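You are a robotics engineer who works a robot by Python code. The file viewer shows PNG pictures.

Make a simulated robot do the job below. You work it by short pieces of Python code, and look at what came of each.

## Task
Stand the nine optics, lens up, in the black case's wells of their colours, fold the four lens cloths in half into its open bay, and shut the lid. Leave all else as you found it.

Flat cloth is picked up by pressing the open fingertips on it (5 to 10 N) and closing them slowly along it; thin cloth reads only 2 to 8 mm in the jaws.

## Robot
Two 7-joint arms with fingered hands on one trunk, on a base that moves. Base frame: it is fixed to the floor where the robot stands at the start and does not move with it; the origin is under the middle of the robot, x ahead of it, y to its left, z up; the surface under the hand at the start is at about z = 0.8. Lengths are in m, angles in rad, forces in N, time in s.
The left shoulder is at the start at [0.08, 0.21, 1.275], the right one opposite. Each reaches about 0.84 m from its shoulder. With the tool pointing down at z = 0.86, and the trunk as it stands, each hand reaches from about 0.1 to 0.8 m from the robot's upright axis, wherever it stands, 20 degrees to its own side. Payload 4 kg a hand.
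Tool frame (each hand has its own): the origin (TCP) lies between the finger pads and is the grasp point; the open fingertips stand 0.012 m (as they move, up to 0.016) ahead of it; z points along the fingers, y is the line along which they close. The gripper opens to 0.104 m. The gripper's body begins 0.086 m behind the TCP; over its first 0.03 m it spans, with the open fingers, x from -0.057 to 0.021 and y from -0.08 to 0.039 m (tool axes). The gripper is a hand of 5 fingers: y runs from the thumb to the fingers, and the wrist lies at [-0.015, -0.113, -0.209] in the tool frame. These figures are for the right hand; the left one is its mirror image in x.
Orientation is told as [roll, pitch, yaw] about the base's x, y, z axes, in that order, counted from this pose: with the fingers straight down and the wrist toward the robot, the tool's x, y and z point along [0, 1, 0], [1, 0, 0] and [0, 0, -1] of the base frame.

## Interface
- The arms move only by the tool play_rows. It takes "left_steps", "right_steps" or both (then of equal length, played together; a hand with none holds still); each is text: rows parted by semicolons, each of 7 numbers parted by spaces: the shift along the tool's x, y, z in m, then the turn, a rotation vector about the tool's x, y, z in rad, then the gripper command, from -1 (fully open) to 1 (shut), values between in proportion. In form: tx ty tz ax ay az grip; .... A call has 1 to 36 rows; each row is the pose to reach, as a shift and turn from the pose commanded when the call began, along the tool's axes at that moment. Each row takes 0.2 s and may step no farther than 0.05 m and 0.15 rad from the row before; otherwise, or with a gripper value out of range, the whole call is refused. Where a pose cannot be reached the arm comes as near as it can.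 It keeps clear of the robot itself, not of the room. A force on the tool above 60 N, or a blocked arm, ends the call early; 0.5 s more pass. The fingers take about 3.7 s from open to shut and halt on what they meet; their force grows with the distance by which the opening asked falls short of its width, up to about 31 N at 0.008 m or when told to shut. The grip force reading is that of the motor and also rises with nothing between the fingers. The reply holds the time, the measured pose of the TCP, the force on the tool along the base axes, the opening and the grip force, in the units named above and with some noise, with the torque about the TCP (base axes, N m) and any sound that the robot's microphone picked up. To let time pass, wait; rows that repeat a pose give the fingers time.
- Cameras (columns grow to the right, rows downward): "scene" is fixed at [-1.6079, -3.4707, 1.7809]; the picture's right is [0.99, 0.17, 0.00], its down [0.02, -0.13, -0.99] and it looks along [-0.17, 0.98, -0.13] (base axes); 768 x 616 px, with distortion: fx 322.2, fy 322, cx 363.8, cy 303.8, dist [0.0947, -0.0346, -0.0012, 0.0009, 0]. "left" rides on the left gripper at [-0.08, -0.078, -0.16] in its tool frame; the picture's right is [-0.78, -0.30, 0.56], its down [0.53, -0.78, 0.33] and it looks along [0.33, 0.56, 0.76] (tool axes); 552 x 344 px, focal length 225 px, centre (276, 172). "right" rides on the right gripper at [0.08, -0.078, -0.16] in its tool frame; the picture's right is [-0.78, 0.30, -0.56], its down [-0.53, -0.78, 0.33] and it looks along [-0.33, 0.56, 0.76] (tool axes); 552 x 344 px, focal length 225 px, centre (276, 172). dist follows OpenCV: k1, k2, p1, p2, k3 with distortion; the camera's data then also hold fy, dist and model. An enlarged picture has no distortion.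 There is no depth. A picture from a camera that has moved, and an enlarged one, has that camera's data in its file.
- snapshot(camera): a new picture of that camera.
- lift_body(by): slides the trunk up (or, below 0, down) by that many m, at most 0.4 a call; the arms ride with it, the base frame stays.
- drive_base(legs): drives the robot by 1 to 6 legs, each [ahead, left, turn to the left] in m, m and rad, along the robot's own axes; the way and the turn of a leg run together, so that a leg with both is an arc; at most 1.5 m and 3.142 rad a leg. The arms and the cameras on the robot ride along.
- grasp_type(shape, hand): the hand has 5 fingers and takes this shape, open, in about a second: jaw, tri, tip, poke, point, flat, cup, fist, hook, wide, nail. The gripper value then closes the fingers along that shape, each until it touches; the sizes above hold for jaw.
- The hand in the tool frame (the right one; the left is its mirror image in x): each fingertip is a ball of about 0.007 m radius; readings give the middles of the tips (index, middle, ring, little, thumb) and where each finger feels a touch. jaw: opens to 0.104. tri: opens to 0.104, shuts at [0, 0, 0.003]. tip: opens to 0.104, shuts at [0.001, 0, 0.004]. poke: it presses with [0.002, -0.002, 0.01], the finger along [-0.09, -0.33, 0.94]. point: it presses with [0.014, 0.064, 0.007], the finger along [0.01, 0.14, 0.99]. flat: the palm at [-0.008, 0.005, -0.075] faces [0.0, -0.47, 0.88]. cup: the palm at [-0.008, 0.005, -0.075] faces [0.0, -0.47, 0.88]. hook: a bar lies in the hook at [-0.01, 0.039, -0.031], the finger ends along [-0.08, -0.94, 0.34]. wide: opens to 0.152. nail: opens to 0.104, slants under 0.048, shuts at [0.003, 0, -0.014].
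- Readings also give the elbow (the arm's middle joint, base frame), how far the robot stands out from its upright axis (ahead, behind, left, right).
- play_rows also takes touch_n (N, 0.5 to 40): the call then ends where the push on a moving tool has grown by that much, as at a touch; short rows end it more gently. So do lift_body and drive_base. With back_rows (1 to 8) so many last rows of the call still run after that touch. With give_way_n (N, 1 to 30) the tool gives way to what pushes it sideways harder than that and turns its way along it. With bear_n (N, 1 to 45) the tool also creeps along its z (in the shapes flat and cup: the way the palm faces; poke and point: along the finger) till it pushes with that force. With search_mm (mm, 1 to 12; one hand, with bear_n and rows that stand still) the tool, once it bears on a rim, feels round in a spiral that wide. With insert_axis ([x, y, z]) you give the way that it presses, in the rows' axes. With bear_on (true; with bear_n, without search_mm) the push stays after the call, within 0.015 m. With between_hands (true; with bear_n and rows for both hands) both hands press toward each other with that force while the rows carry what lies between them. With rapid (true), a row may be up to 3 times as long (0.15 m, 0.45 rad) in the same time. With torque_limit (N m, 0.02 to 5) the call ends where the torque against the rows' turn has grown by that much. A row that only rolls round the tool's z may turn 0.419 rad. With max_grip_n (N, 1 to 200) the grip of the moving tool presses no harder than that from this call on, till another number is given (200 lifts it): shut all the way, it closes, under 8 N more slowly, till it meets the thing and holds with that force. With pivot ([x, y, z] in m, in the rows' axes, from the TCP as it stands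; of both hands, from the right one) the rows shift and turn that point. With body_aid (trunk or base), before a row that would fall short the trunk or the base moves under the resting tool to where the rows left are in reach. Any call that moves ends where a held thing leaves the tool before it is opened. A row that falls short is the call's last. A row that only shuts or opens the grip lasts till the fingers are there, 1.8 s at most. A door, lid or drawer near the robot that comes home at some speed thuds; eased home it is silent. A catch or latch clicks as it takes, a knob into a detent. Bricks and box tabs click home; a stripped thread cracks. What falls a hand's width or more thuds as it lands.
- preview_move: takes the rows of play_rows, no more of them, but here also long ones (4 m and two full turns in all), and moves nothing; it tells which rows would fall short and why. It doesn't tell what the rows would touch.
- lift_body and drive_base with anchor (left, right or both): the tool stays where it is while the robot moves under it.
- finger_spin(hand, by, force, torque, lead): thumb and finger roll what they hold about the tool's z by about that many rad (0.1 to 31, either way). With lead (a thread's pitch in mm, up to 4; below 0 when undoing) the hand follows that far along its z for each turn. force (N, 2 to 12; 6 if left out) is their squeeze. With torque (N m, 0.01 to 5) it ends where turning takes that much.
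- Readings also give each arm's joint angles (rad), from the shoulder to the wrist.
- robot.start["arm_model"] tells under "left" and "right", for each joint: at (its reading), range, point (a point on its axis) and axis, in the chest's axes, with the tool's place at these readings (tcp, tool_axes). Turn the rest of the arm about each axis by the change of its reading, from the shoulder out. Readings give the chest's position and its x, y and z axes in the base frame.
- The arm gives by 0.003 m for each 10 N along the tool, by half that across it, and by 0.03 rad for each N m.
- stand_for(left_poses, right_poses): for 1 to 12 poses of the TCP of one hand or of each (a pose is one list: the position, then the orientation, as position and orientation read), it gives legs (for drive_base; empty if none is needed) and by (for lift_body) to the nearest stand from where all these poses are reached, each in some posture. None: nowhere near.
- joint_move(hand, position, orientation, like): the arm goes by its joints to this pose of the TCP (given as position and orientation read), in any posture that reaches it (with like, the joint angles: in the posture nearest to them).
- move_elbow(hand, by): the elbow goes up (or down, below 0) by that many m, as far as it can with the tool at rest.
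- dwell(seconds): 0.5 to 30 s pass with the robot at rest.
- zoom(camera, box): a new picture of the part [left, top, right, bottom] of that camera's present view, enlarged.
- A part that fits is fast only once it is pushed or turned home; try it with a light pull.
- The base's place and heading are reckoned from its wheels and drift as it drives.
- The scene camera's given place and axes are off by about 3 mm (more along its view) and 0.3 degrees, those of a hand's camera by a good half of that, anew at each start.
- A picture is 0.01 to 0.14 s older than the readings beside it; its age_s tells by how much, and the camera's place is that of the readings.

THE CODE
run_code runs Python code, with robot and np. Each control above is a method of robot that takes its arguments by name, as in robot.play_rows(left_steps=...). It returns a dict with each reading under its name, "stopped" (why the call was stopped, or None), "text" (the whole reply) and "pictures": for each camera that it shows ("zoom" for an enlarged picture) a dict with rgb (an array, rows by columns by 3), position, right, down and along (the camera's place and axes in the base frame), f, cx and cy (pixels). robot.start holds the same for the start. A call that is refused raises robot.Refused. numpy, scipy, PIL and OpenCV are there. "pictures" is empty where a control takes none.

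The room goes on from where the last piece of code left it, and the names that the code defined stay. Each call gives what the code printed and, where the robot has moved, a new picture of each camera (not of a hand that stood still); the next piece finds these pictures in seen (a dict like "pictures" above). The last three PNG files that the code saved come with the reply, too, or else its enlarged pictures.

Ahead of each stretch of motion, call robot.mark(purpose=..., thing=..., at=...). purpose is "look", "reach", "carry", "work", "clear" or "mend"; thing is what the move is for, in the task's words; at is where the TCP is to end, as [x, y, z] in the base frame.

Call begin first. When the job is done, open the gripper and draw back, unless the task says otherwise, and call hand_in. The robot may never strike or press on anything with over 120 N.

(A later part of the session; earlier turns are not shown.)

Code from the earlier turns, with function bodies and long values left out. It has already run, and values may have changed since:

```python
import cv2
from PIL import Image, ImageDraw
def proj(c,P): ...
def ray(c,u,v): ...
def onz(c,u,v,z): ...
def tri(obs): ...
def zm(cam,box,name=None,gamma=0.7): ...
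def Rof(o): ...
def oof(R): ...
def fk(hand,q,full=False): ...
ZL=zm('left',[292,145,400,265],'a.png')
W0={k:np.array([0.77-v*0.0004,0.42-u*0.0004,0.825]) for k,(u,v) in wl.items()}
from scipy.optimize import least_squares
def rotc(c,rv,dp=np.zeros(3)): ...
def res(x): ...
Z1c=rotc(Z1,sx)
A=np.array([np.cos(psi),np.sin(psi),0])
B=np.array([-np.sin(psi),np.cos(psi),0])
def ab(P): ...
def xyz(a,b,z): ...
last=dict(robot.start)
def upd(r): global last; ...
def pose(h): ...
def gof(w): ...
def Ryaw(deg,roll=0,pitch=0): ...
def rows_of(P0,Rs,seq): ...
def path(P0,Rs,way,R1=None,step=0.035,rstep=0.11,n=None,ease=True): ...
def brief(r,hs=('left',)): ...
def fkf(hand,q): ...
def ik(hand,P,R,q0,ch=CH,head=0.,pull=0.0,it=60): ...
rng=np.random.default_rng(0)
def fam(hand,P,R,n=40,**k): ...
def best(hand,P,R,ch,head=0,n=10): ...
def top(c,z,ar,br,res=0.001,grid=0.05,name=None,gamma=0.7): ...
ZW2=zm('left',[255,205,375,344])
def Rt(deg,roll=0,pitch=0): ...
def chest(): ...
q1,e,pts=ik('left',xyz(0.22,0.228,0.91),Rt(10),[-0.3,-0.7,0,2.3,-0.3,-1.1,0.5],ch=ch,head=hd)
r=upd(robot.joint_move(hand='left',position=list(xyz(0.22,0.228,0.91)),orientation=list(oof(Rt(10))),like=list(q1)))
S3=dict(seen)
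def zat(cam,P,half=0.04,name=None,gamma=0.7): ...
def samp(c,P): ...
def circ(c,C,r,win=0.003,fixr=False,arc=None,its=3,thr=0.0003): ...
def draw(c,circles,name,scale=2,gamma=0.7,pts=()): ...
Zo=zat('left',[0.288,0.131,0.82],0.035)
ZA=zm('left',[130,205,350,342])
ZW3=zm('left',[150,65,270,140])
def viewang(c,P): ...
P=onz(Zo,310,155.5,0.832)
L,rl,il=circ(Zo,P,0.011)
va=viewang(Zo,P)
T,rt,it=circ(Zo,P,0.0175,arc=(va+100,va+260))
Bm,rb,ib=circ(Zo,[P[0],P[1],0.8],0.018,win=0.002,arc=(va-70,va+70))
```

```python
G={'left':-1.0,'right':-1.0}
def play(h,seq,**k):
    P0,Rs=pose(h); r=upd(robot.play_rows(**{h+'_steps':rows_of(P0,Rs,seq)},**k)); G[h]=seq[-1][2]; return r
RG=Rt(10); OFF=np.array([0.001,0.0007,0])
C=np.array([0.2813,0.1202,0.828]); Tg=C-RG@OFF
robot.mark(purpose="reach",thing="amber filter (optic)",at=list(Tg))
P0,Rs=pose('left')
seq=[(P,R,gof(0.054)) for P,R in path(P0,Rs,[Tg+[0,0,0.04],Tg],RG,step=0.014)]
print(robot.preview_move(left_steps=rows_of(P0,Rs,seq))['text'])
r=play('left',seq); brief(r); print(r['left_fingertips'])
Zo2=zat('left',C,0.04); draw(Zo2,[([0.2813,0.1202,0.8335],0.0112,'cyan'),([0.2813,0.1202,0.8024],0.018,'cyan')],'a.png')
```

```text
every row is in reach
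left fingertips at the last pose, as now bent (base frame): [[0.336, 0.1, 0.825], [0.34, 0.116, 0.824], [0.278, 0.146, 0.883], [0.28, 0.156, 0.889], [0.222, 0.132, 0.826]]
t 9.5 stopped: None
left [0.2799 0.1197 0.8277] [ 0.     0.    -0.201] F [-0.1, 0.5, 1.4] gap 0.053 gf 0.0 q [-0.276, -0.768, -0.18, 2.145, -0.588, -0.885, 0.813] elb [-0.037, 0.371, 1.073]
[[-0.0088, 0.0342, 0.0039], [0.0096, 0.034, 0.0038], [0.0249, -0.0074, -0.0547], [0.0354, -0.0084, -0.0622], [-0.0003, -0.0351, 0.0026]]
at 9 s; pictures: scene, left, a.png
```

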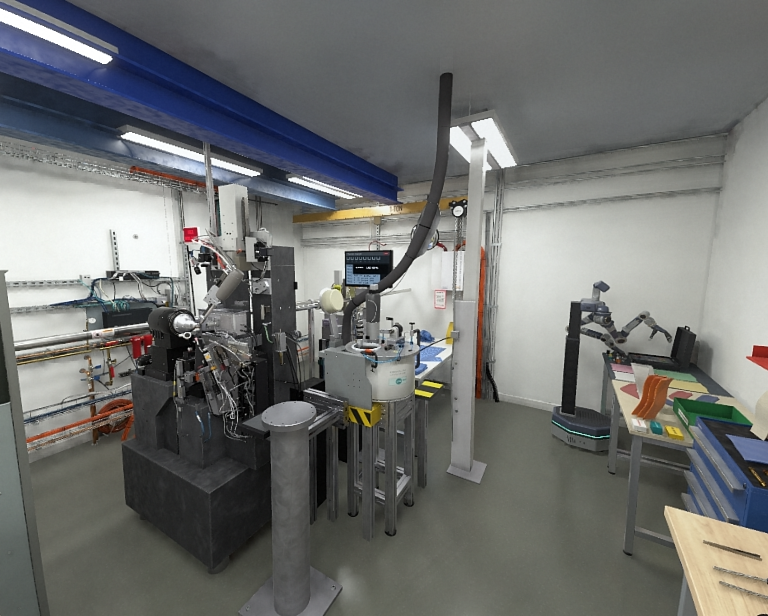

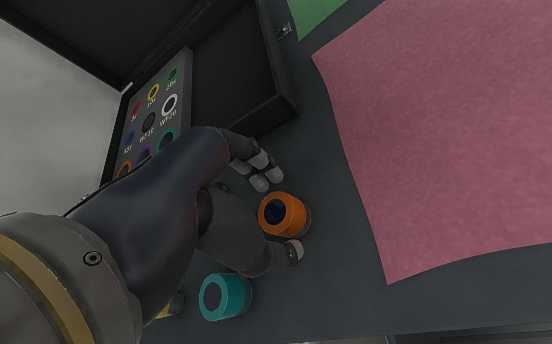

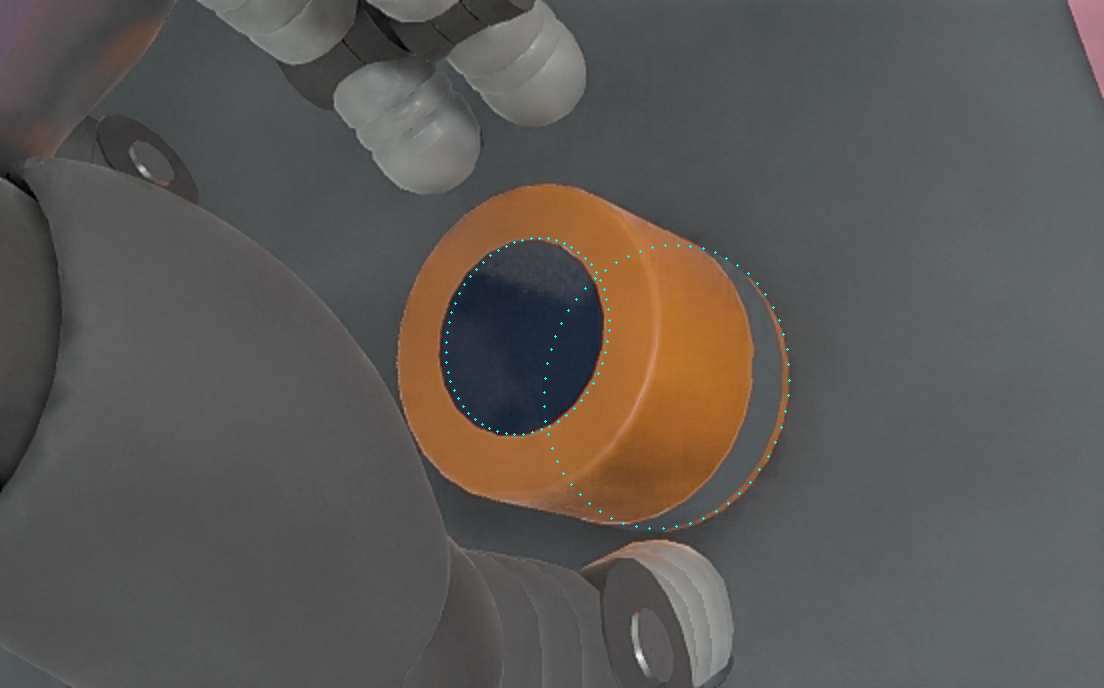

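```python
L2,rl2,_=circ(Zo2,[0.2813,0.1202,0.8335],0.0112)
print(tri([(Zo2,*proj(Zo2,L2)[0]),(Zo,*proj(Zo,L)[0])]))
B2,rb2,i2=circ(Zo2,[0.2813,0.1202,0.8024],0.018,win=0.0015,fixr=True,arc=(viewang(Zo2,L2)-60,viewang(Zo2,L2)+60)); print(B2,i2)
P0,Rs=pose('left')
for uv,tip in[((425,140),[0.0096,0.034,0.0038]),((536,74),[-0.0088,0.0342,0.0039])]:
    print(proj(Zo2,P0+Rs@np.array(tip))[0]*2,uv)
r=play('left',[(P0,Rs,1.0)],max_grip_n=10); brief(r); print(r['text'])
Zo3=zat('left',C,0.04); draw(Zo3,[(L2,0.0112,'cyan'),(B2,0.018,'cyan')],'a.png')
```

```text
(array([0.281 , 0.1203, 0.8348]), [0.00013329165636841013, 0.00013329165636833323])
[0.281  0.1204 0.8024] 1.0
[440.6644 162.8095] (425, 140)
[550.1116  87.9519] (536, 74)
t 11.0 stopped: None
left [0.2798 0.1194 0.8278] [-0.002  0.    -0.201] F [-0.6, -1.5, 1.8] gap 0.0285 gf 6.5 q [-0.276, -0.768, -0.182, 2.145, -0.588, -0.885, 0.813] elb [-0.037, 0.371, 1.073]
t: 11.0
left_position: [0.2798, 0.1194, 0.8278]
left_orientation: [-0.002, 0.0, -0.201]
left_ft_force: [-0.6, -1.5, 1.8]
left_mean force: [0.11, 0.05, 1.49]
left_torque: [0.1, -0.06, 0.14]
left_finger_gap: 0.0285
left_grasp_force: 6.5
left_shape: tri
left_fingertips: [[-0.0086, 0.0189, 0.0046], [0.0093, 0.0197, 0.0043], [0.0251, -0.0066, -0.0559], [0.036, -0.0083, -0.063], [-0.0002, -0.026, 0.0029]]
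left_touch: [[-0.006, 0.0142, 0.0037], [0.0055, 0.0135, 0.0038], -, -, [0.0, -0.0198, 0.0036]]
left_joint angles: [-0.276, -0.768, -0.182, 2.145, -0.588, -0.885, 0.813]
left_elbow: [-0.037, 0.371, 1.073]
right_position: [0.3741, -0.2345, 1.1133]
right_orientation: [0.0, 0.003, -0.381]
right_ft_force: [1.9, -0.4, 1.0]
right_mean force: [1.67, -0.42, 0.95]
right_torque: [0.11, 0.5, -0.07]
right_finger_gap: 0.1037
right_grasp_force: 0.1
right_shape: jaw
right_fingertips: [[0.0058, 0.0577, 0.0025], [-0.0103, 0.0592, 0.004], [-0.0275, 0.0586, 0.0], [-0.0435, 0.0571, -0.0182], [0.0, -0.0588, 0.0019]]
right_joint angles: [-0.841, 0.934, 0.768, 2.004, -0.689, -1.892, -0.414]
right_elbow: [0.183, -0.041, 1.085]
left joints allow a turn about the tool's z of: [1.222, -1.047]
trunk travel left (down, up): [-0.65, 0.19]
robot x, y, heading: [-0.0147, 0.0646, -0.379]
stands out: [0.55, 0.27, 0.34, 0.3]
chest position: [-0.0138, 0.0677, 1.2749]
chest axes: [[0.9284, -0.3717, -0.0011], [0.3717, 0.9284, -0.0005], [0.0013, 0.0001, 1.0]]
at 11 s; pictures: scene, left, a.png
```

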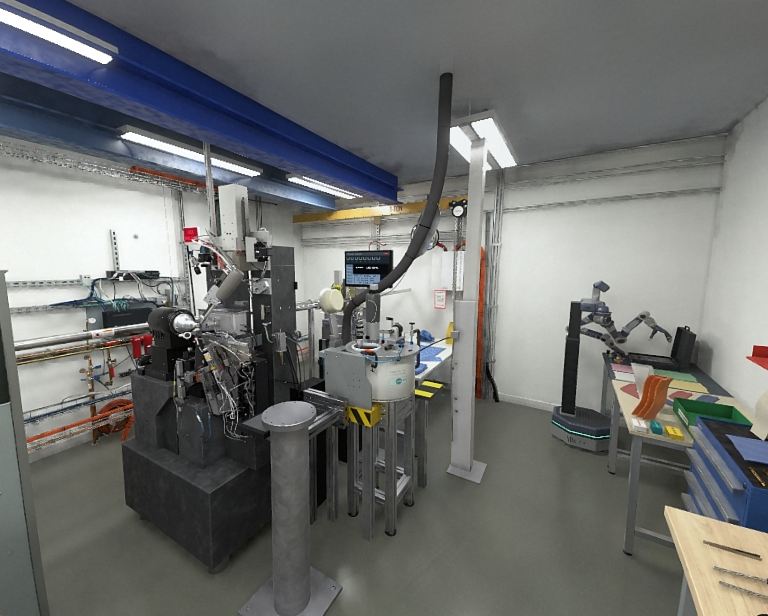

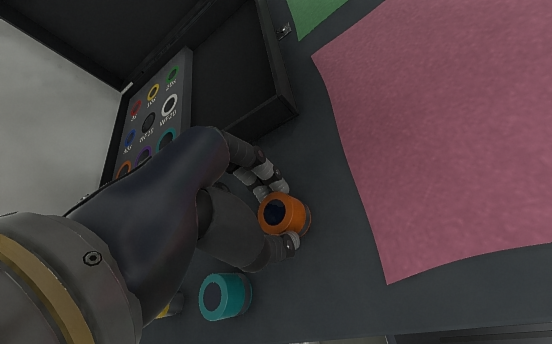

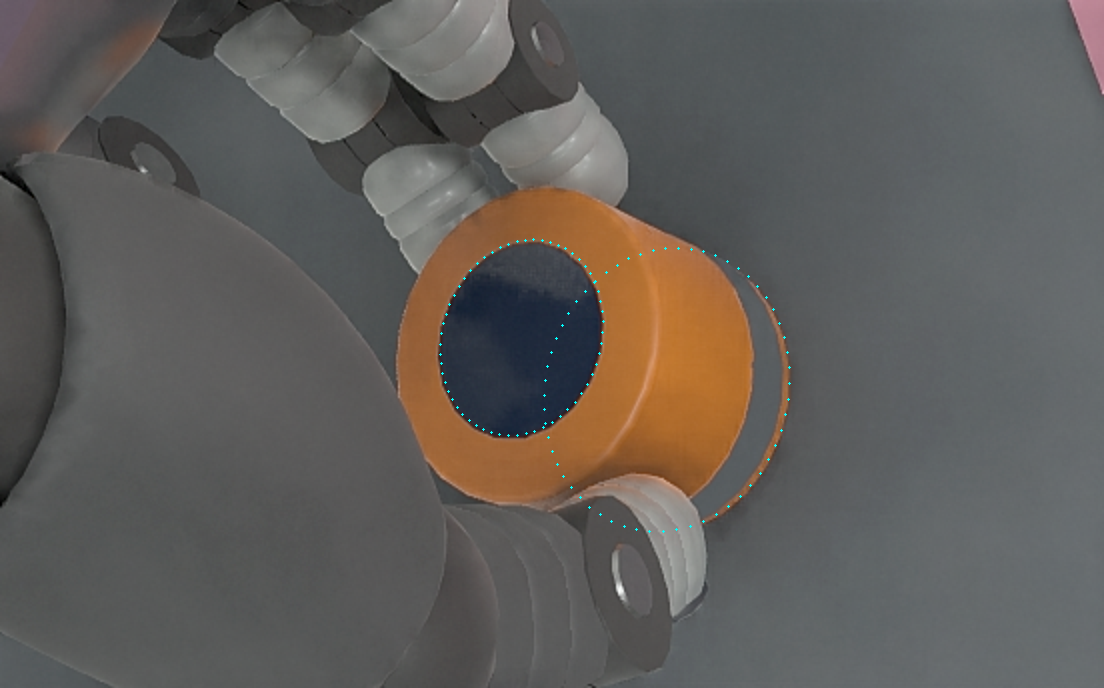

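```python
ZT=0.8028; ZF=0.827
RW={'red':0.013,'yellow':0.013,'green':0.013,'blue':0.013,'black':0.016,'white':0.016,'orange':0.019,'purple':0.019,'teal':0.019}
W={}
for k in('yellow','green','white','orange','purple','teal'):
    C_,r_,i_=circ(ZW2,[*W0[k][:2],ZF],RW[k]+0.007,win=0.004); print(k,ab(C_),r_,i_); W[k]=C_
P0,Rs=pose('left')
held=Rs.T@(np.array([0.281,0.1203,ZT])-P0); print(held)
Tg=W['orange']+[0,0,0.007]-RG@held
robot.mark(purpose="carry",thing="amber filter (optic)",at=list(Tg-[0,0,0.02]))
def arcway(P0,Tg,zc,lead=0.035):
    d=Tg-P0; d[2]=0; n=np.linalg.norm(d); u=d/n; l=min(lead,n/3)
    return [P0+[0,0,0.55*(zc-P0[2])]+u*0.002,np.r_[(P0+u*l)[:2],zc],np.r_[(Tg-u*l)[:2],zc],Tg+[0,0,0.45*(zc-Tg[2])]-u*0.002,Tg]
seq=[(P,R,1.0) for P,R in path(P0,Rs,arcway(P0,Tg,0.905),RG,step=0.03)]
pv=robot.preview_move(left_steps=rows_of(P0,Rs,seq))['text']; print(pv)
if 'every row' in pv:
    r=play('left',seq); brief(r); print(r['left_touch'])
    Zi=zat('left',W['orange']+[0,0,0.01],0.045); P0,Rs=pose('left')
    draw(Zi,[(W['orange'],0.026,'cyan'),(W['orange'],0.019,'cyan'),(P0+Rs@held,0.018,'lime'),(P0+Rs@(held-[0,0,0.032]),0.0112,'lime')],'a.png')
```

```text
yellow [0.5717 0.4671 0.827 ] 0.020307059268028275 0.75
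green [0.5718 0.4024 0.827 ] 0.019735534006065526 0.6916666666666667
white [0.487  0.4021 0.827 ] 0.02298759702348404 0.875
orange [0.4021 0.5311 0.827 ] 0.026004068705943233 0.7666666666666667
purple [0.4023 0.4665 0.827 ] 0.025755967267933475 0.7416666666666667
teal [0.4023 0.4016 0.827 ] 0.025733758563899166 0.8083333333333333
[0.0012 0.001  0.025 ]
every row is in reach
left fingertips at the last pose, as now bent (base frame): [[0.586, 0.331, 0.856], [0.59, 0.349, 0.856], [0.568, 0.37, 0.916], [0.569, 0.381, 0.923], [0.544, 0.349, 0.857]]
t 15.0 stopped: None
left [0.5695 0.345  0.8593] [ 0.005 -0.002 -0.204] F [0.0, 1.6, 2.9] gap 0.0296 gf 10.0 q [0.054, 0.461, 1.056, 1.511, 0.124, -1.353, -0.97] elb [0.249, 0.176, 1.002]
[[-0.0064, 0.0136, 0.0039], [0.0067, 0.0143, 0.003], None, None, [0.0006, -0.02, 0.0026]]
at 15 s; pictures: scene, left, a.png
```

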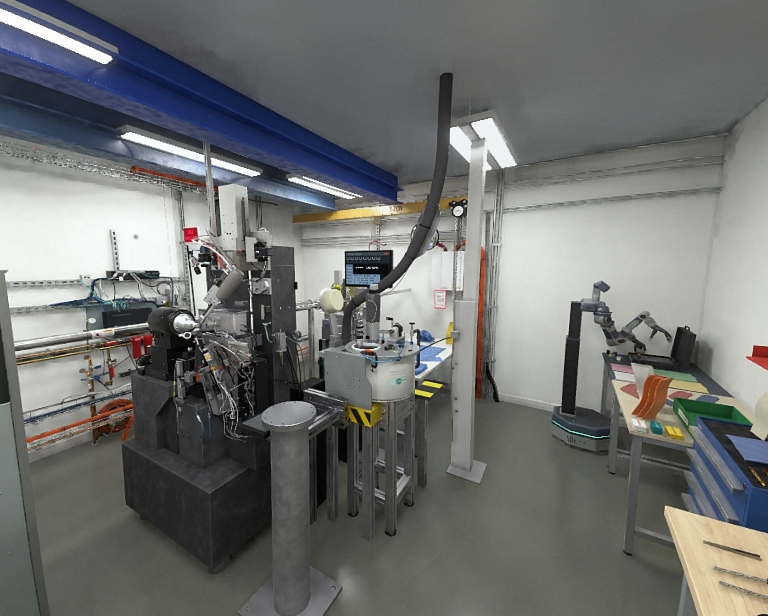

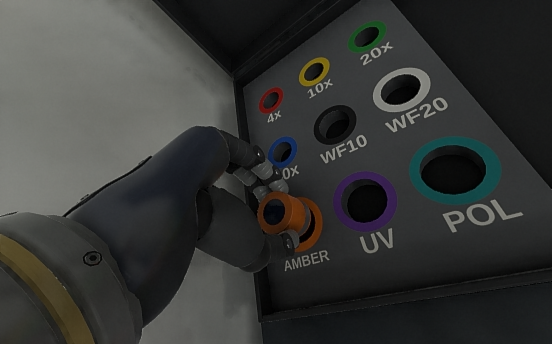

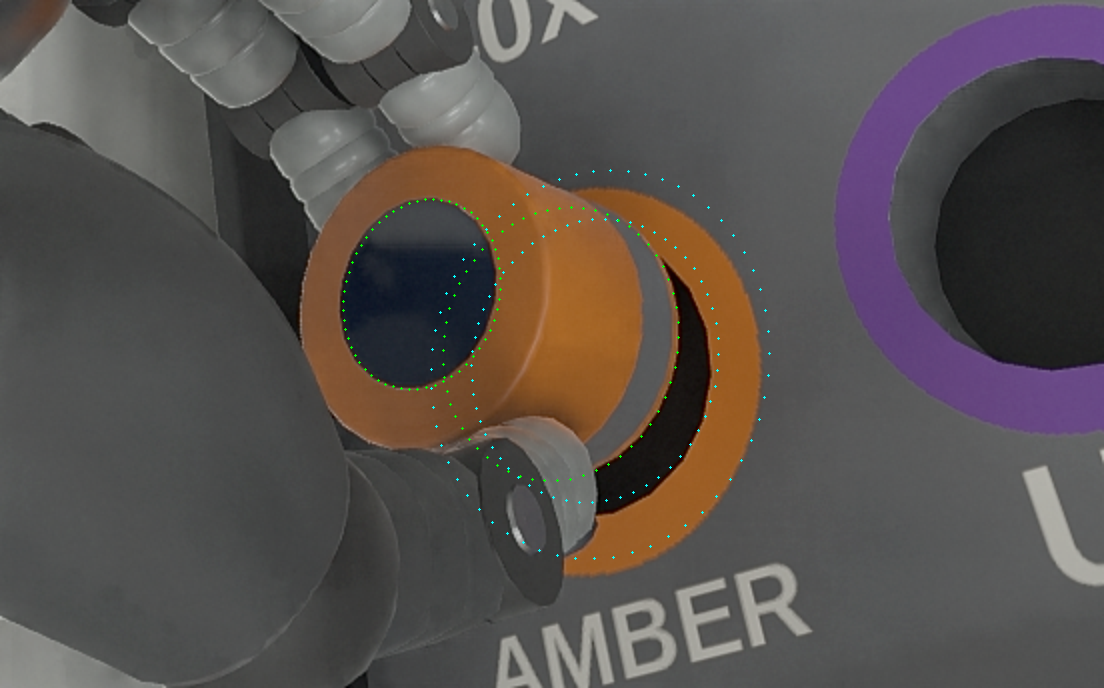

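```python
GRID={'orange':(0,0),'purple':(0,-1),'teal':(0,-2),'blue':(1,0),'black':(1,-1),'white':(1,-2),'red':(2,0),'yellow':(2,-1),'green':(2,-2)}
for k,(i,j) in GRID.items():
    if k not in W: W[k]=W['orange']+0.085*i*A+0.065*j*B
Wn={}
for k in GRID:
    if k in('orange','blue'): continue
    c=zat('left',W[k],0.035)
    C_,r_,i_=circ(c,W[k]-0.002*A,RW[k]+0.007,win=0.0035); C2,r2,i2=circ(c,C_,RW[k],win=0.0015)
    print(k,ab(C_),round(r_,5),i_,ab(C2),round(r2,5),i2); Wn[k]=C_
va=viewang(Zi,W['orange'])
C_,r_,i_=circ(Zi,W['orange']-0.002*A,0.026,win=0.003,fixr=True,arc=(va-50,va+100)); print('orange',ab(C_),i_); Wn['orange']=C_
c=zat('left',W['purple'],0.035)
for z in(0.805,0.807,0.809):
    Cb,rb,ib=circ(c,[*Wn['purple'][:2],z],0.019,win=0.0015,arc=(va+130,va+230),fixr=True); print(z,ab(Cb),rb,ib)
print(ab(np.array(last['left_position'])+pose('left')[1]@held))
```

```text
purple [0.4004 0.4684 0.827 ] 0.02574 1.0 [0.4005 0.4682 0.827 ] 0.01873 1.0
teal [0.4006 0.4039 0.827 ] 0.02571 1.0 [0.4007 0.4041 0.827 ] 0.01872 0.9916666666666667
black [0.4847 0.4686 0.827 ] 0.02277 0.9916666666666667 [0.4849 0.4687 0.827 ] 0.01598 0.9333333333333333
white [0.4849 0.4043 0.827 ] 0.02285 0.9916666666666667 [0.485  0.4043 0.827 ] 0.01583 1.0
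red [0.5695 0.5338 0.827 ] 0.01999 0.9833333333333333 [0.5696 0.5337 0.827 ] 0.01301 0.925
yellow [0.5696 0.469  0.827 ] 0.0202 0.9916666666666667 [0.5696 0.4691 0.827 ] 0.01293 1.0
green [0.5697 0.4045 0.827 ] 0.02003 1.0 [0.5696 0.4046 0.827 ] 0.01289 0.8916666666666667
orange [0.4002 0.533  0.827 ] 0.9866666666666667
0.805 [0.4019 0.469  0.805 ] 0.019 1.0
0.807 [0.4012 0.4686 0.807 ] 0.019 1.0
0.809 [0.4006 0.4681 0.809 ] 0.019 1.0
[0.4033 0.5319 0.8343]
at 15 s; pictures: 060_zoom.png, 062_zoom.png, 064_zoom.png
```

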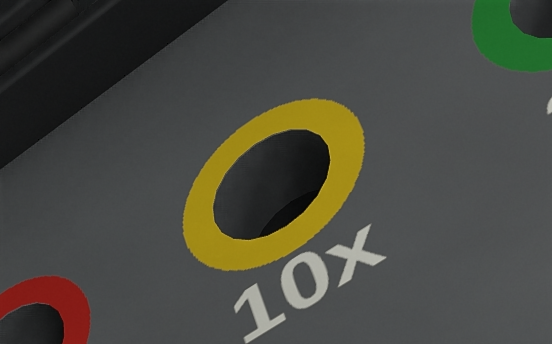

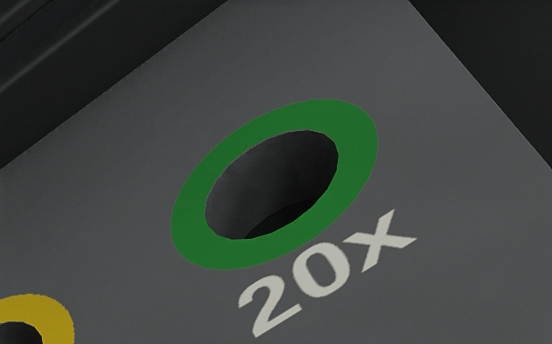

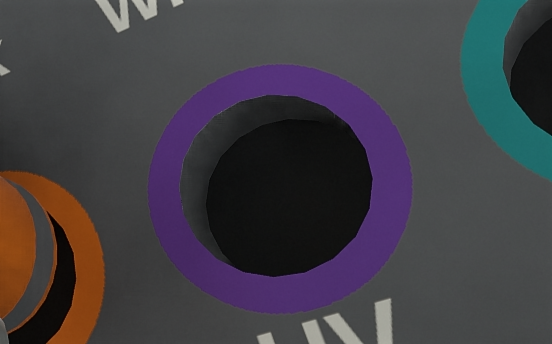

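```python
ZF=0.8265
for k,(i,j) in GRID.items(): W[k]=xyz(0.4004+0.0849*i,0.5332+0.0646*j,ZF)
P0,Rs=pose('left'); Hb=P0+Rs@held; d=W['orange']-Hb; d[2]=0; print(d)
zs=[P0[2]-0.002,P0[2]-0.0045,P0[2]-0.009,P0[2]-0.015,0.8375]
seq=[(np.r_[(P0+d)[:2],z],Rs,1.0) for z in zs]
r=play('left',seq,touch_n=8); brief(r); print(r['left_touch'],r['left_fingertips'])
Zi=zat('left',W['orange']+[0,0,0.005],0.04); P0,Rs=pose('left'); print(ab(P0+Rs@held))
draw(Zi,[(W['orange'],0.026,'cyan'),(W['orange'],0.019,'cyan'),(P0+Rs@(held-[0,0,0.032]),0.0112,'lime')],'a.png')
```

```text
[-0.0022  0.0023  0.    ]
t 17.3 stopped: None
left [0.5671 0.3463 0.839 ] [ 0.005 -0.002 -0.204] F [-1.8, -1.4, -3.5] gap 0.0296 gf 9.8 q [0.037, 0.442, 1.093, 1.47, 0.141, -1.299, -1.0] elb [0.244, 0.176, 1.0]
[[-0.0055, 0.0141, 0.0037], [0.0065, 0.0141, 0.0032], None, None, [0.0002, -0.02, 0.003]] [[-0.0087, 0.0179, 0.0041], [0.0092, 0.0188, 0.0028], [0.0252, -0.0044, -0.0654], [0.0372, -0.0059, -0.0714], [-0.0002, -0.026, 0.0029]]
[0.4006 0.5322 0.814 ]
at 17 s; pictures: scene, left, a.png
```

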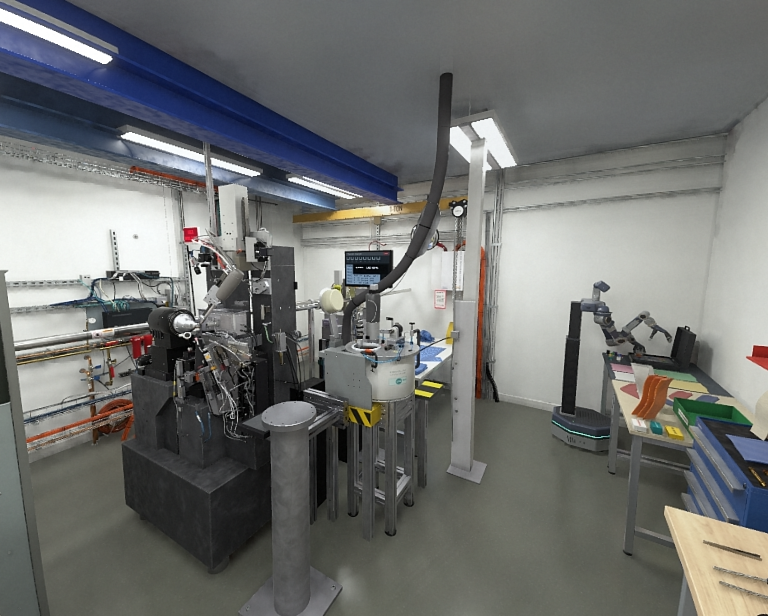

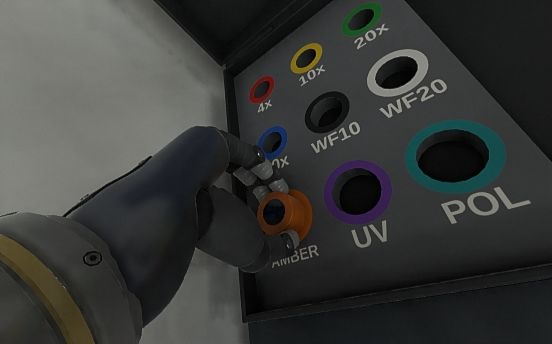

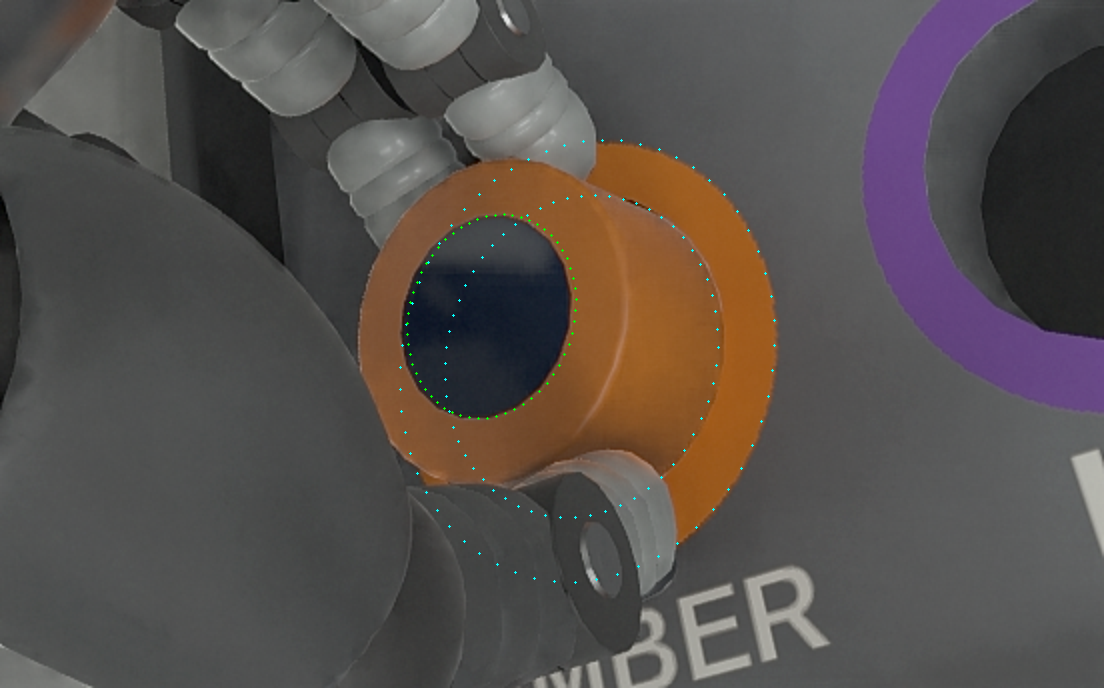

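```python
def footfit(c,pts,r,z=None):
    z=ZT if z is None else z
    E=np.array([onz(c,u,v,z) for u,v in pts]); d=E.mean(0)-c['position']; d[2]=0; x0=E.mean(0)+r*d/np.linalg.norm(d)
    x=least_squares(lambda x:np.linalg.norm(E[:,:2]-x,axis=1)-r,x0[:2]).x; return np.r_[x,z]
h2=lambda L:[(u/2,v/2) for u,v in L]
O={}
O['white']=footfit(Zo,h2([(157,343),(193,379),(216,440),(214,493),(193,548),(160,580)]),0.015)
O['yellow']=footfit(ZA,h2([(540,421),(557,440),(563,468),(556,497),(540,512)]),0.012)
O['green']=footfit(ZA,h2([(368,367),(380,385),(382,410),(374,435),(360,447)]),0.012)
O['black']=footfit(ZA,h2([(243,510),(255,532),(256,560),(247,587),(234,605)]),0.015)
T_,r_,i_=circ(ZA,onz(ZA,744/2,444/2,ZT+0.032),0.018,win=0.003,fixr=True); O['teal']=np.r_[T_[:2],ZT]; print(i_)
O['red']=np.array([0.4102,0.3169,ZT]);O['blue']=np.array([0.3763,0.2793,ZT]);O['purple']=np.array([0.4088,0.43,ZT])
tops={'black':(150,157),'purple':(247,183),'green':(217,193),'yellow':(179,217),'teal':(183,258),'blue':(318,216),'red':(342,225),'white':(297,257),'orange':(292,297)}
O['orange']=np.array([0.281,0.1203,ZT])
for k in O:
    d=ray(Z1c,*tops[k]); p=Z1c['position']; t=((O[k]-p)[:2]@d[:2])/(d[:2]@d[:2]); Q=p+t*d
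    print(k,ab(O[k]),'top',round(Q[2]-ZT,4),'miss',np.round((Q-O[k])[:2],4))
print(onz(ZA,419/2,482/2,ZT+0.04),O['yellow'])
```

```text
0.5583333333333333
white [0.226  0.2919 0.8028] top 0.0432 miss [-0.0003  0.0001]
yellow [0.1692 0.3844 0.8028] top 0.0403 miss [-0.  0.]
green [0.1958 0.4563 0.8028] top 0.0443 miss [-0.  0.]
black [0.1616 0.5188 0.8028] top 0.0511 miss [ 0.0003 -0.0001]
teal [0.1654 0.2905 0.8028] top 0.0336 miss [-0.0005  0.0003]
red [0.2647 0.4457 0.8028] top 0.0343 miss [ 0.0003 -0.0002]
blue [0.2471 0.3982 0.8028] top 0.0491 miss [-0.0007  0.0004]
purple [0.2218 0.5503 0.8028] top 0.0334 miss [-0.0004  0.0002]
orange [0.217  0.2153 0.8028] top 0.0337 miss [-0.0002  0.0001]
[0.2989 0.2954 0.8428] [0.2989 0.2951 0.8028]
at 17 s; pictures: none, as the robot has not moved
```

```python
HT={'white':0.042,'yellow':0.039,'green':0.043,'black':0.050,'teal':0.032,'red':0.033,'blue':0.048,'purple':0.032,'orange':0.032}
RO={k:RW[k]-0.001 for k in RW}
NAME={'orange':'amber filter (optic)','teal':'teal POL filter (optic)','purple':'purple UV filter (optic)','white':'white WF20 eyepiece (optic)','black':'black WF10 eyepiece (optic)','red':'red 4x objective (optic)','yellow':'yellow 10x objective (optic)','green':'green 20x objective (optic)','blue':'blue 40x objective (optic)'}
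DZ={'white':0.007,'black':0.010,'teal':0.004,'purple':0.004,'red':0.009,'yellow':0.010,'green':0.011,'blue':0.012}
OFF=np.array([0.001,0.003,0])
def release(k,down=0.0):
    P0,Rs=pose('left'); P1=P0-[0,0,down]
    robot.mark(purpose="clear",thing=NAME[k],at=list(P1+[0,0,0.04]))
    seq=([(P1,Rs,1.0)] if down else [])+[(P1,Rs,gof(2*RO[k]+0.012))]
    r=play('left',seq); return r
def reach(k,R=None,zc=0.888,extra=0.014):
    R=RG if R is None else R
    Tg=np.r_[O[k][:2],0.8+HT[k]-DZ[k]]-R@OFF
    P0,Rs=pose('left'); g=gof(2*RO[k]+extra); g0=G['left']
    pp=path(P0,Rs,arcway(P0,Tg+[0,0,0.012],zc),R,step=0.03)
    seq=[(P,Rr,g0 if i<2 else g) for i,(P,Rr) in enumerate(pp)]+[(Tg+[0,0,0.004],R,g),(Tg,R,g)]
    pv=robot.preview_move(left_steps=rows_of(P0,Rs,seq))['text']
    if 'every row' not in pv: print(pv); return None
    robot.mark(purpose="reach",thing=NAME[k],at=list(Tg))
    r=play('left',seq); brief(r); print('err',np.array(r['left_position'])-Tg); return r
release('orange',0.002)
Zi=zat('left',W['orange']+[0,0,0.005],0.04)
L_,r_,i_=circ(Zi,W['orange']+[0,0,0.014],0.0112); print('seated?',ab(L_),ab(W['orange']),r_,i_)
draw(Zi,[(W['orange']+[0,0,0.014],0.0112,'lime')],'a.png',scale=1)
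r=reach('white')
Zi=zat('left',O['white']+[0,0,0.025],0.04); draw(Zi,[(O['white'],0.015,'cyan'),(O['white']+[0,0,0.042],0.015,'cyan')],'b.png')
```

```text
seated? [0.4004 0.5326 0.8405] [0.4004 0.5332 0.8265] 0.011113415336600159 1.0
t 22.4 stopped: None
left [0.3142 0.1871 0.8355] [ 0.     0.005 -0.204] F [0.1, -2.3, -1.0] gap 0.0441 gf 0.1 q [-0.113, -0.817, 0.12, 2.189, -0.077, -0.749, 0.276] elb [-0.069, 0.341, 1.084]
err [-0.0002 -0.0008  0.0005]
at 22 s; pictures: scene, left, a.png, b.png
```

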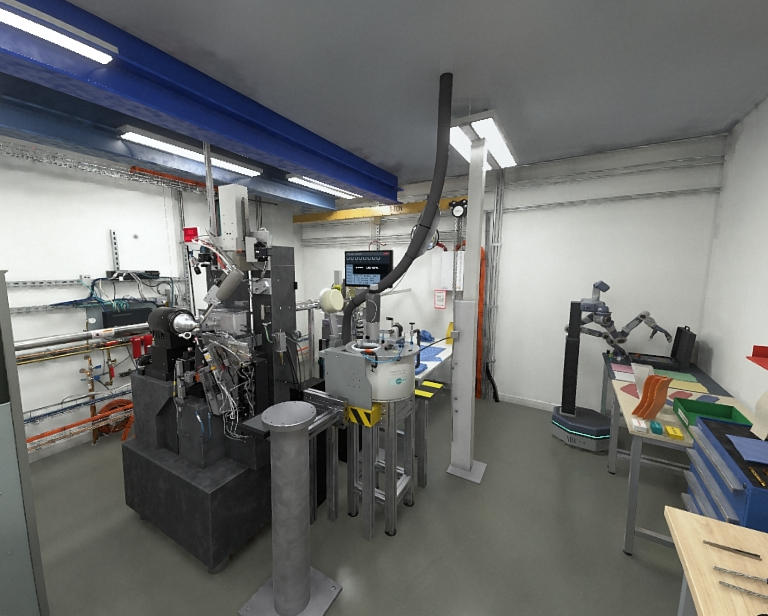

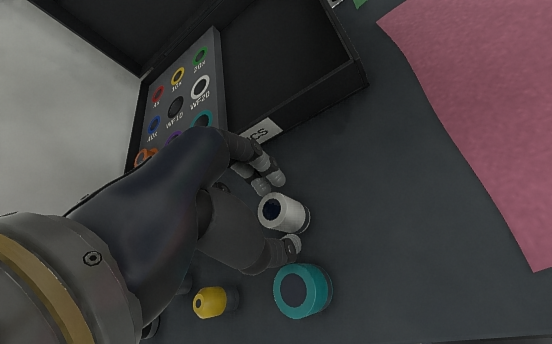

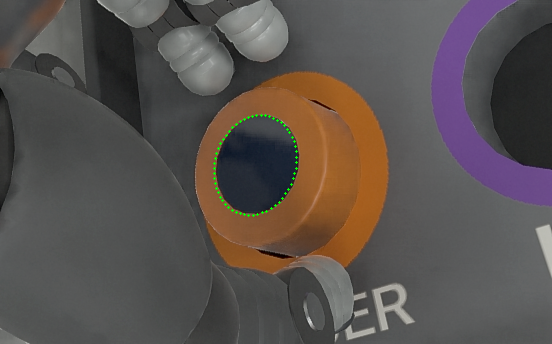

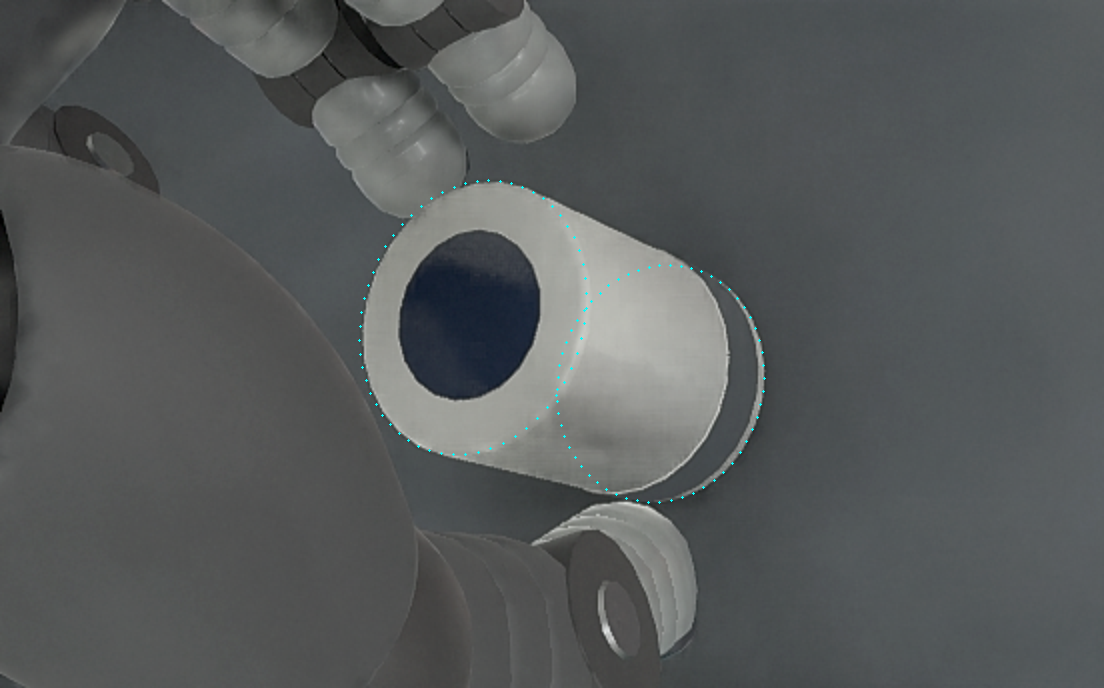

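```python
RL={'white':0.0093,'black':0.0093,'teal':0.0112,'purple':0.0112,'orange':0.0112,'red':0.0037,'yellow':0.0037,'green':0.0037,'blue':0.0037}
def meas(c,k,foot,fixl=False):
    va=viewang(c,foot)
    Lc,rl,il=circ(c,foot+[0,0,HT[k]],RL[k],win=0.002,fixr=fixl)
    Bc,rb,ib=circ(c,np.r_[Lc[:2],foot[2]],RO[k],win=0.001,fixr=True,arc=(va-60,va+60))
    print(k,'lens',ab(Lc),round(rl,4),round(il,2),'foot',ab(Bc),round(ib,2)); return Lc,Bc,il,ib
def refine(k,name=None):
    c=zat('left',O[k]+[0,0,0.02],0.04); Lc,Bc,il,ib=meas(c,k,O[k])
    if name: draw(c,[(Bc,RO[k],'cyan'),(Lc,RL[k],'lime')],name,scale=1)
    return Lc,Bc,il,ib
def grip(k):
    global held
    Lc,Bc,il,ib=refine(k)
    P0,Rs=pose('left'); r=play('left',[(P0,Rs,1.0)],max_grip_n=10)
    print('gap',r['left_finger_gap'],r['left_grasp_force'],r['left_touch'])
    P0,Rs=pose('left'); held=Rs.T@(np.r_[Lc[:2],ZT]-P0); print('held',held)
    return sum(t is not None for t in r['left_touch'])>=3
def carry(k,R=None):
    R=RG if R is None else R
    P0,Rs=pose('left'); Tg=W[k]+[0,0,0.006]-R@held
    zc=0.858+0.014+held[2]
    seq=[(P,Rr,1.0) for P,Rr in path(P0,Rs,arcway(P0,Tg,zc),R,step=0.03)]
    pv=robot.preview_move(left_steps=rows_of(P0,Rs,seq))['text']
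    if 'every row' not in pv: print(pv); return None
    robot.mark(purpose="carry",thing=NAME[k],at=list(Tg-[0,0,0.022]))
    r=play('left',seq); brief(r); return r
def aim(k,name='a.png'):
    P0,Rs=pose('left'); Hb=P0+Rs@held
    c=zat('left',W[k]+[0,0,0.018],0.045); va=viewang(c,W[k])
    Lc,Bc,il,ib=meas(c,k,Hb)
    Wc,rw,iw=circ(c,W[k],RW[k]+0.007,win=0.0025,fixr=True,arc=(va-50,va+100))
    print('model foot',ab(Hb),'well',ab(Wc),round(iw,2),'grid',ab(W[k]))
    draw(c,[(Wc,RW[k]+0.007,'cyan'),(Bc,RO[k],'lime'),(Lc,RL[k],'lime')],name)
    d=Wc-Bc; d[2]=0; print('d',d); return d
if grip('white') and carry('white'): d=aim('white')
```

```text
white lens [0.226  0.2921 0.8448] 0.0093 1.0 foot [0.226  0.2919 0.8028] 0.97
gap 0.0246 7.2 [[-0.0069, 0.0118, 0.0045], [0.0064, 0.0123, 0.0036], None, None, [-0.0002, -0.0162, 0.0029]]
held [0.0017 0.0037 0.0329]
t 26.8 stopped: None
left [0.5958 0.1964 0.8663] [-0.003  0.    -0.204] F [-1.3, -3.4, -2.0] gap 0.0238 gf 9.4 q [-0.08, 0.323, 0.593, 1.548, 0.045, -1.208, -0.372] elb [0.203, 0.188, 0.985]
white lens [0.4837 0.4049 0.8754] 0.0092 1.0 foot [0.4843 0.4035 0.8334] 0.9
model foot [0.485  0.4042 0.8334] well [0.4857 0.4031 0.8265] 1.0 grid [0.4853 0.404  0.8265]
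d [ 0.0011 -0.001   0.    ]
at 27 s; pictures: scene, left, a.png
```

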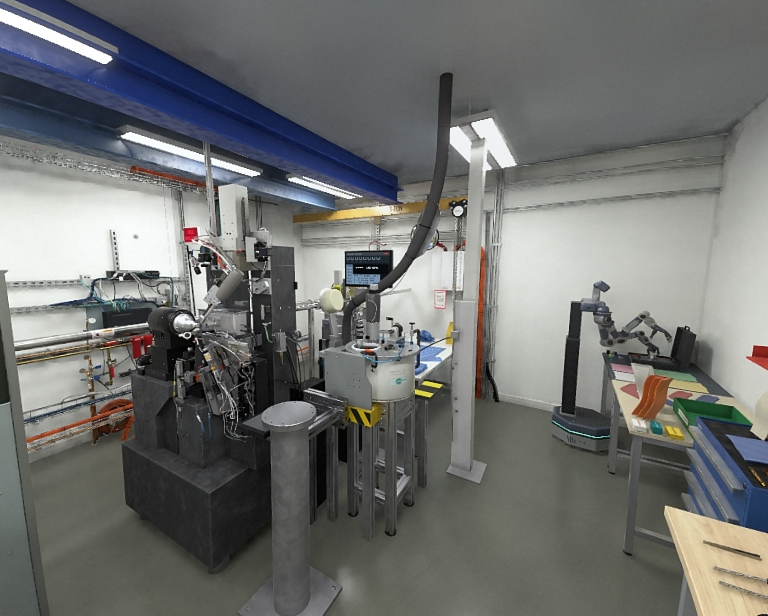

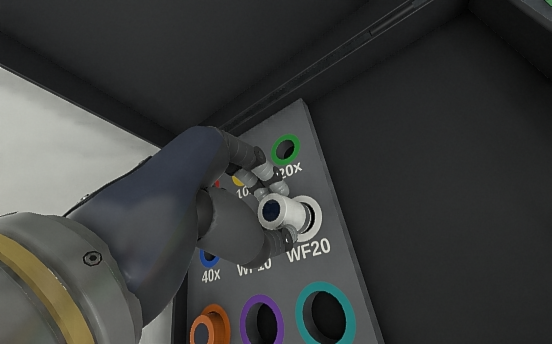

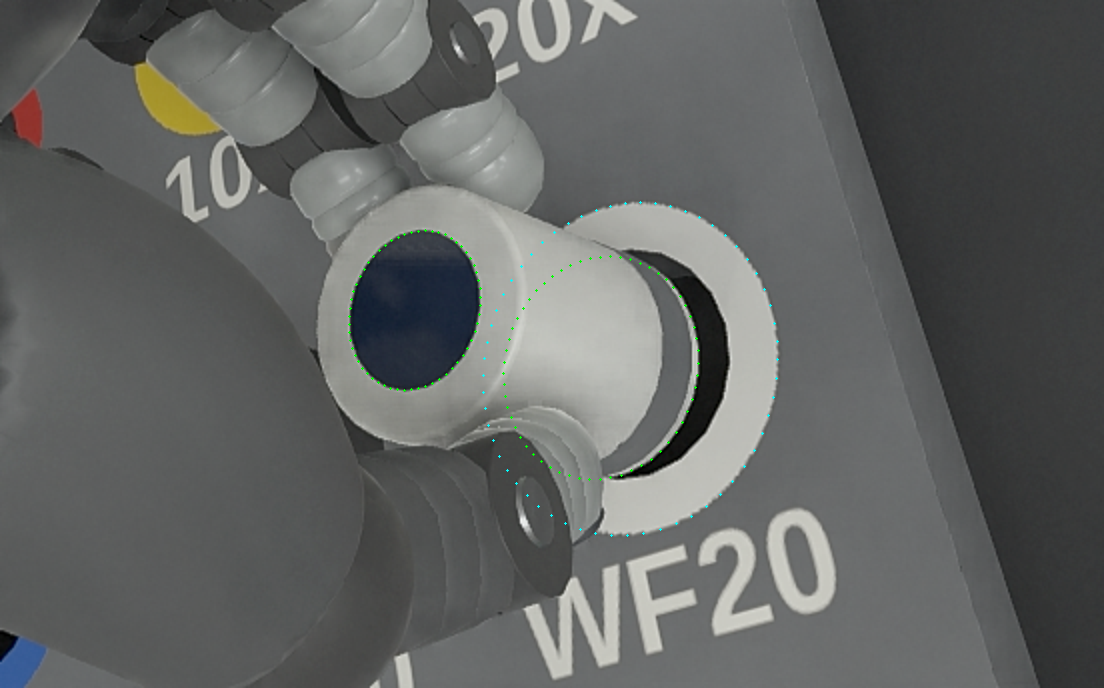

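```python
def insert(k,d):
    P0,Rs=pose('left'); zf=(P0+Rs@held)[2]
    zend=max(P0[2]-(zf-0.8088),0.8362)
    zs=[P0[2]-0.002,P0[2]-0.005,P0[2]-0.010]; zs+=list(np.linspace(zs[-1],zend,3)[1:])
    r=play('left',[(np.r_[(P0+d)[:2],z],Rs,1.0) for z in zs],touch_n=8); brief(r)
    P1,R1=pose('left'); Hb=P1+R1@held
    c=zat('left',W[k]+[0,0,0.01],0.04)
    Lc,rl,il=circ(c,Hb+[0,0,HT[k]],RL[k],win=0.002); e=(Lc-Hb)[:2]
    print('foot z',round(Hb[2],4),'lens vs hand',e,'lens vs well',(Lc-W[k])[:2],round(il,2),r['left_touch'])
    draw(c,[(Lc,RL[k],'lime')],'a.png',scale=1)
    return (r['stopped'] is None or Hb[2]<0.812) and np.linalg.norm(e)<0.0028 and il>0.6
def seated(k):
    c=zat('left',W[k]+[0,0,0.01],0.04); T=W[k]+[0,0,HT[k]-0.018]
    Lc,rl,il=circ(c,T,RL[k],win=0.002); print(k,'seated: lens off',(Lc-T)[:2],round(il,2))
    draw(c,[(T,RL[k],'lime')],'a.png',scale=1); return np.linalg.norm((Lc-T)[:2])<0.0028 and il>0.6
if insert('white',d):
    release('white')
    if seated('white'):
        reach('teal'); refine('teal','b.png')
```

```text
t 28.5 stopped: None
left [0.5973 0.1956 0.8415] [-0.002  0.002 -0.204] F [-0.3, 0.3, -0.8] gap 0.0222 gf 10.2 q [-0.08, 0.3, 0.593, 1.485, 0.059, -1.127, -0.375] elb [0.197, 0.19, 0.984]
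foot z 0.8086 lens vs hand [-0.001   0.0015] lens vs well [0.0002 0.001 ] 1.0 [[-0.007, 0.0126, 0.0044], [0.0073, 0.0125, 0.0036], None, None, [-0.0005, -0.0162, 0.0026]]
white seated: lens off [-0.0002  0.0003] 1.0
t 33.8 stopped: None
left [0.2568 0.2078 0.8265] [ 0.     0.    -0.204] F [2.5, 2.3, 1.0] gap 0.048 gf 0.0 q [0.014, -1.07, 0.073, 2.189, -0.054, -0.48, 0.187] elb [-0.118, 0.329, 1.149]
err [-0.0007 -0.001  -0.0015]
teal lens [0.1652 0.2912 0.8348] 0.0112 1.0 foot [0.1652 0.2911 0.8028] 0.98
at 34 s; pictures: scene, left, a.png, b.png
```

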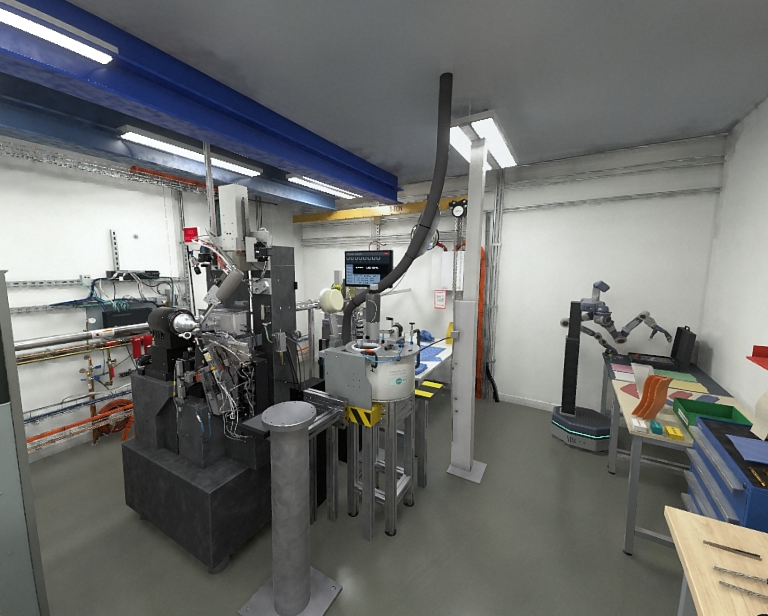

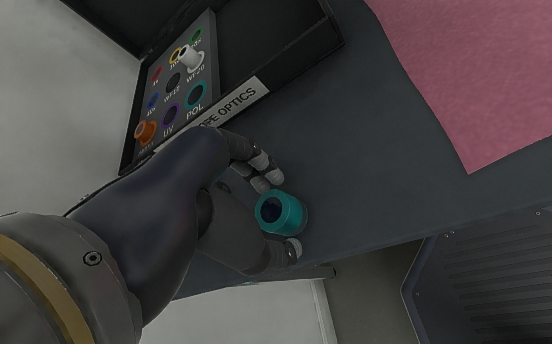

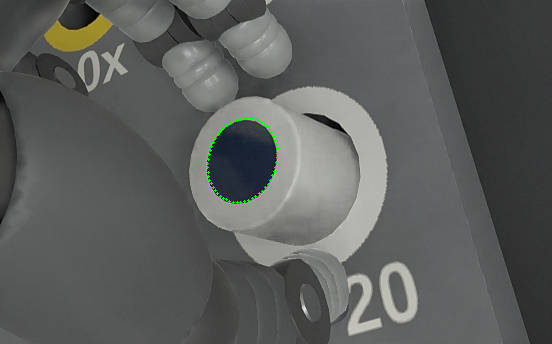

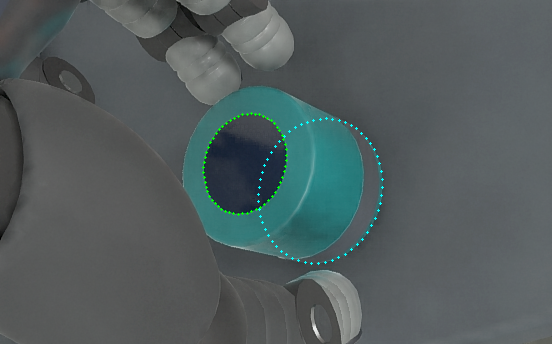

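```python
def place(k):
    if not(grip(k) and carry(k)): return False
    d=aim(k,'c.png')
    if np.linalg.norm(d)>0.004: print('large offset'); return False
    if not insert(k,d): print('not in'); return False
    release(k); return seated(k)
if place('teal'):
    reach('yellow'); refine('yellow','b.png')
```

```text
teal lens [0.1652 0.2912 0.8348] 0.0112 1.0 foot [0.1652 0.2911 0.8028] 0.98
gap 0.0289 10.3 [[-0.0066, 0.0155, 0.004], [0.0077, 0.0167, 0.0041], None, None, [0.0019, -0.0175, 0.0027]]
held [0.0027 0.003  0.0238]
t 39.4 stopped: None
left [0.5174 0.2278 0.8571] [-0.002 -0.005 -0.197] F [0.7, -0.4, 0.1] gap 0.0289 gf 10.1 q [-0.318, 0.023, 0.831, 1.799, 0.199, -1.197, -0.349] elb [0.122, 0.226, 0.975]
teal lens [0.4007 0.4063 0.8653] 0.011 0.99 foot [0.4006 0.4053 0.8333] 0.85
model foot [0.3998 0.4054 0.8333] well [0.4005 0.4029 0.8265] 1.0 grid [0.4004 0.404  0.8265]
d [-0.0009 -0.0022  0.    ]
t 40.8 stopped: None
left [0.5167 0.2258 0.836 ] [-0.002 -0.005 -0.197] F [2.0, 1.8, -0.2] gap 0.0289 gf 10.2 q [-0.328, -0.01, 0.815, 1.747, 0.211, -1.119, -0.332] elb [0.115, 0.233, 0.975]
foot z 0.8122 lens vs hand [0.0009 0.0004] lens vs well [ 0.0001 -0.0001] 0.99 [[-0.0076, 0.0164, 0.0042], [0.008, 0.0168, 0.0034], None, None, [0.0017, -0.0172, 0.0035]]
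teal seated: lens off [-0.0002 -0.0005] 1.0
t 45.3 stopped: None
left [0.2953 0.2949 0.8294] [ 0.     0.    -0.208] F [-0.2, 2.7, -1.5] gap 0.0386 gf 0.2 q [-0.04, -0.977, 0.511, 2.112, 0.698, -0.618, -0.408] elb [-0.103, 0.329, 1.121]
err [-0.0004  0.0002  0.0004]
yellow lens [0.1701 0.3848 0.8418] 0.0036 1.0 foot [0.1696 0.3841 0.8028] 0.93
at 45 s; pictures: scene, left, c.png, a.png, b.png
```

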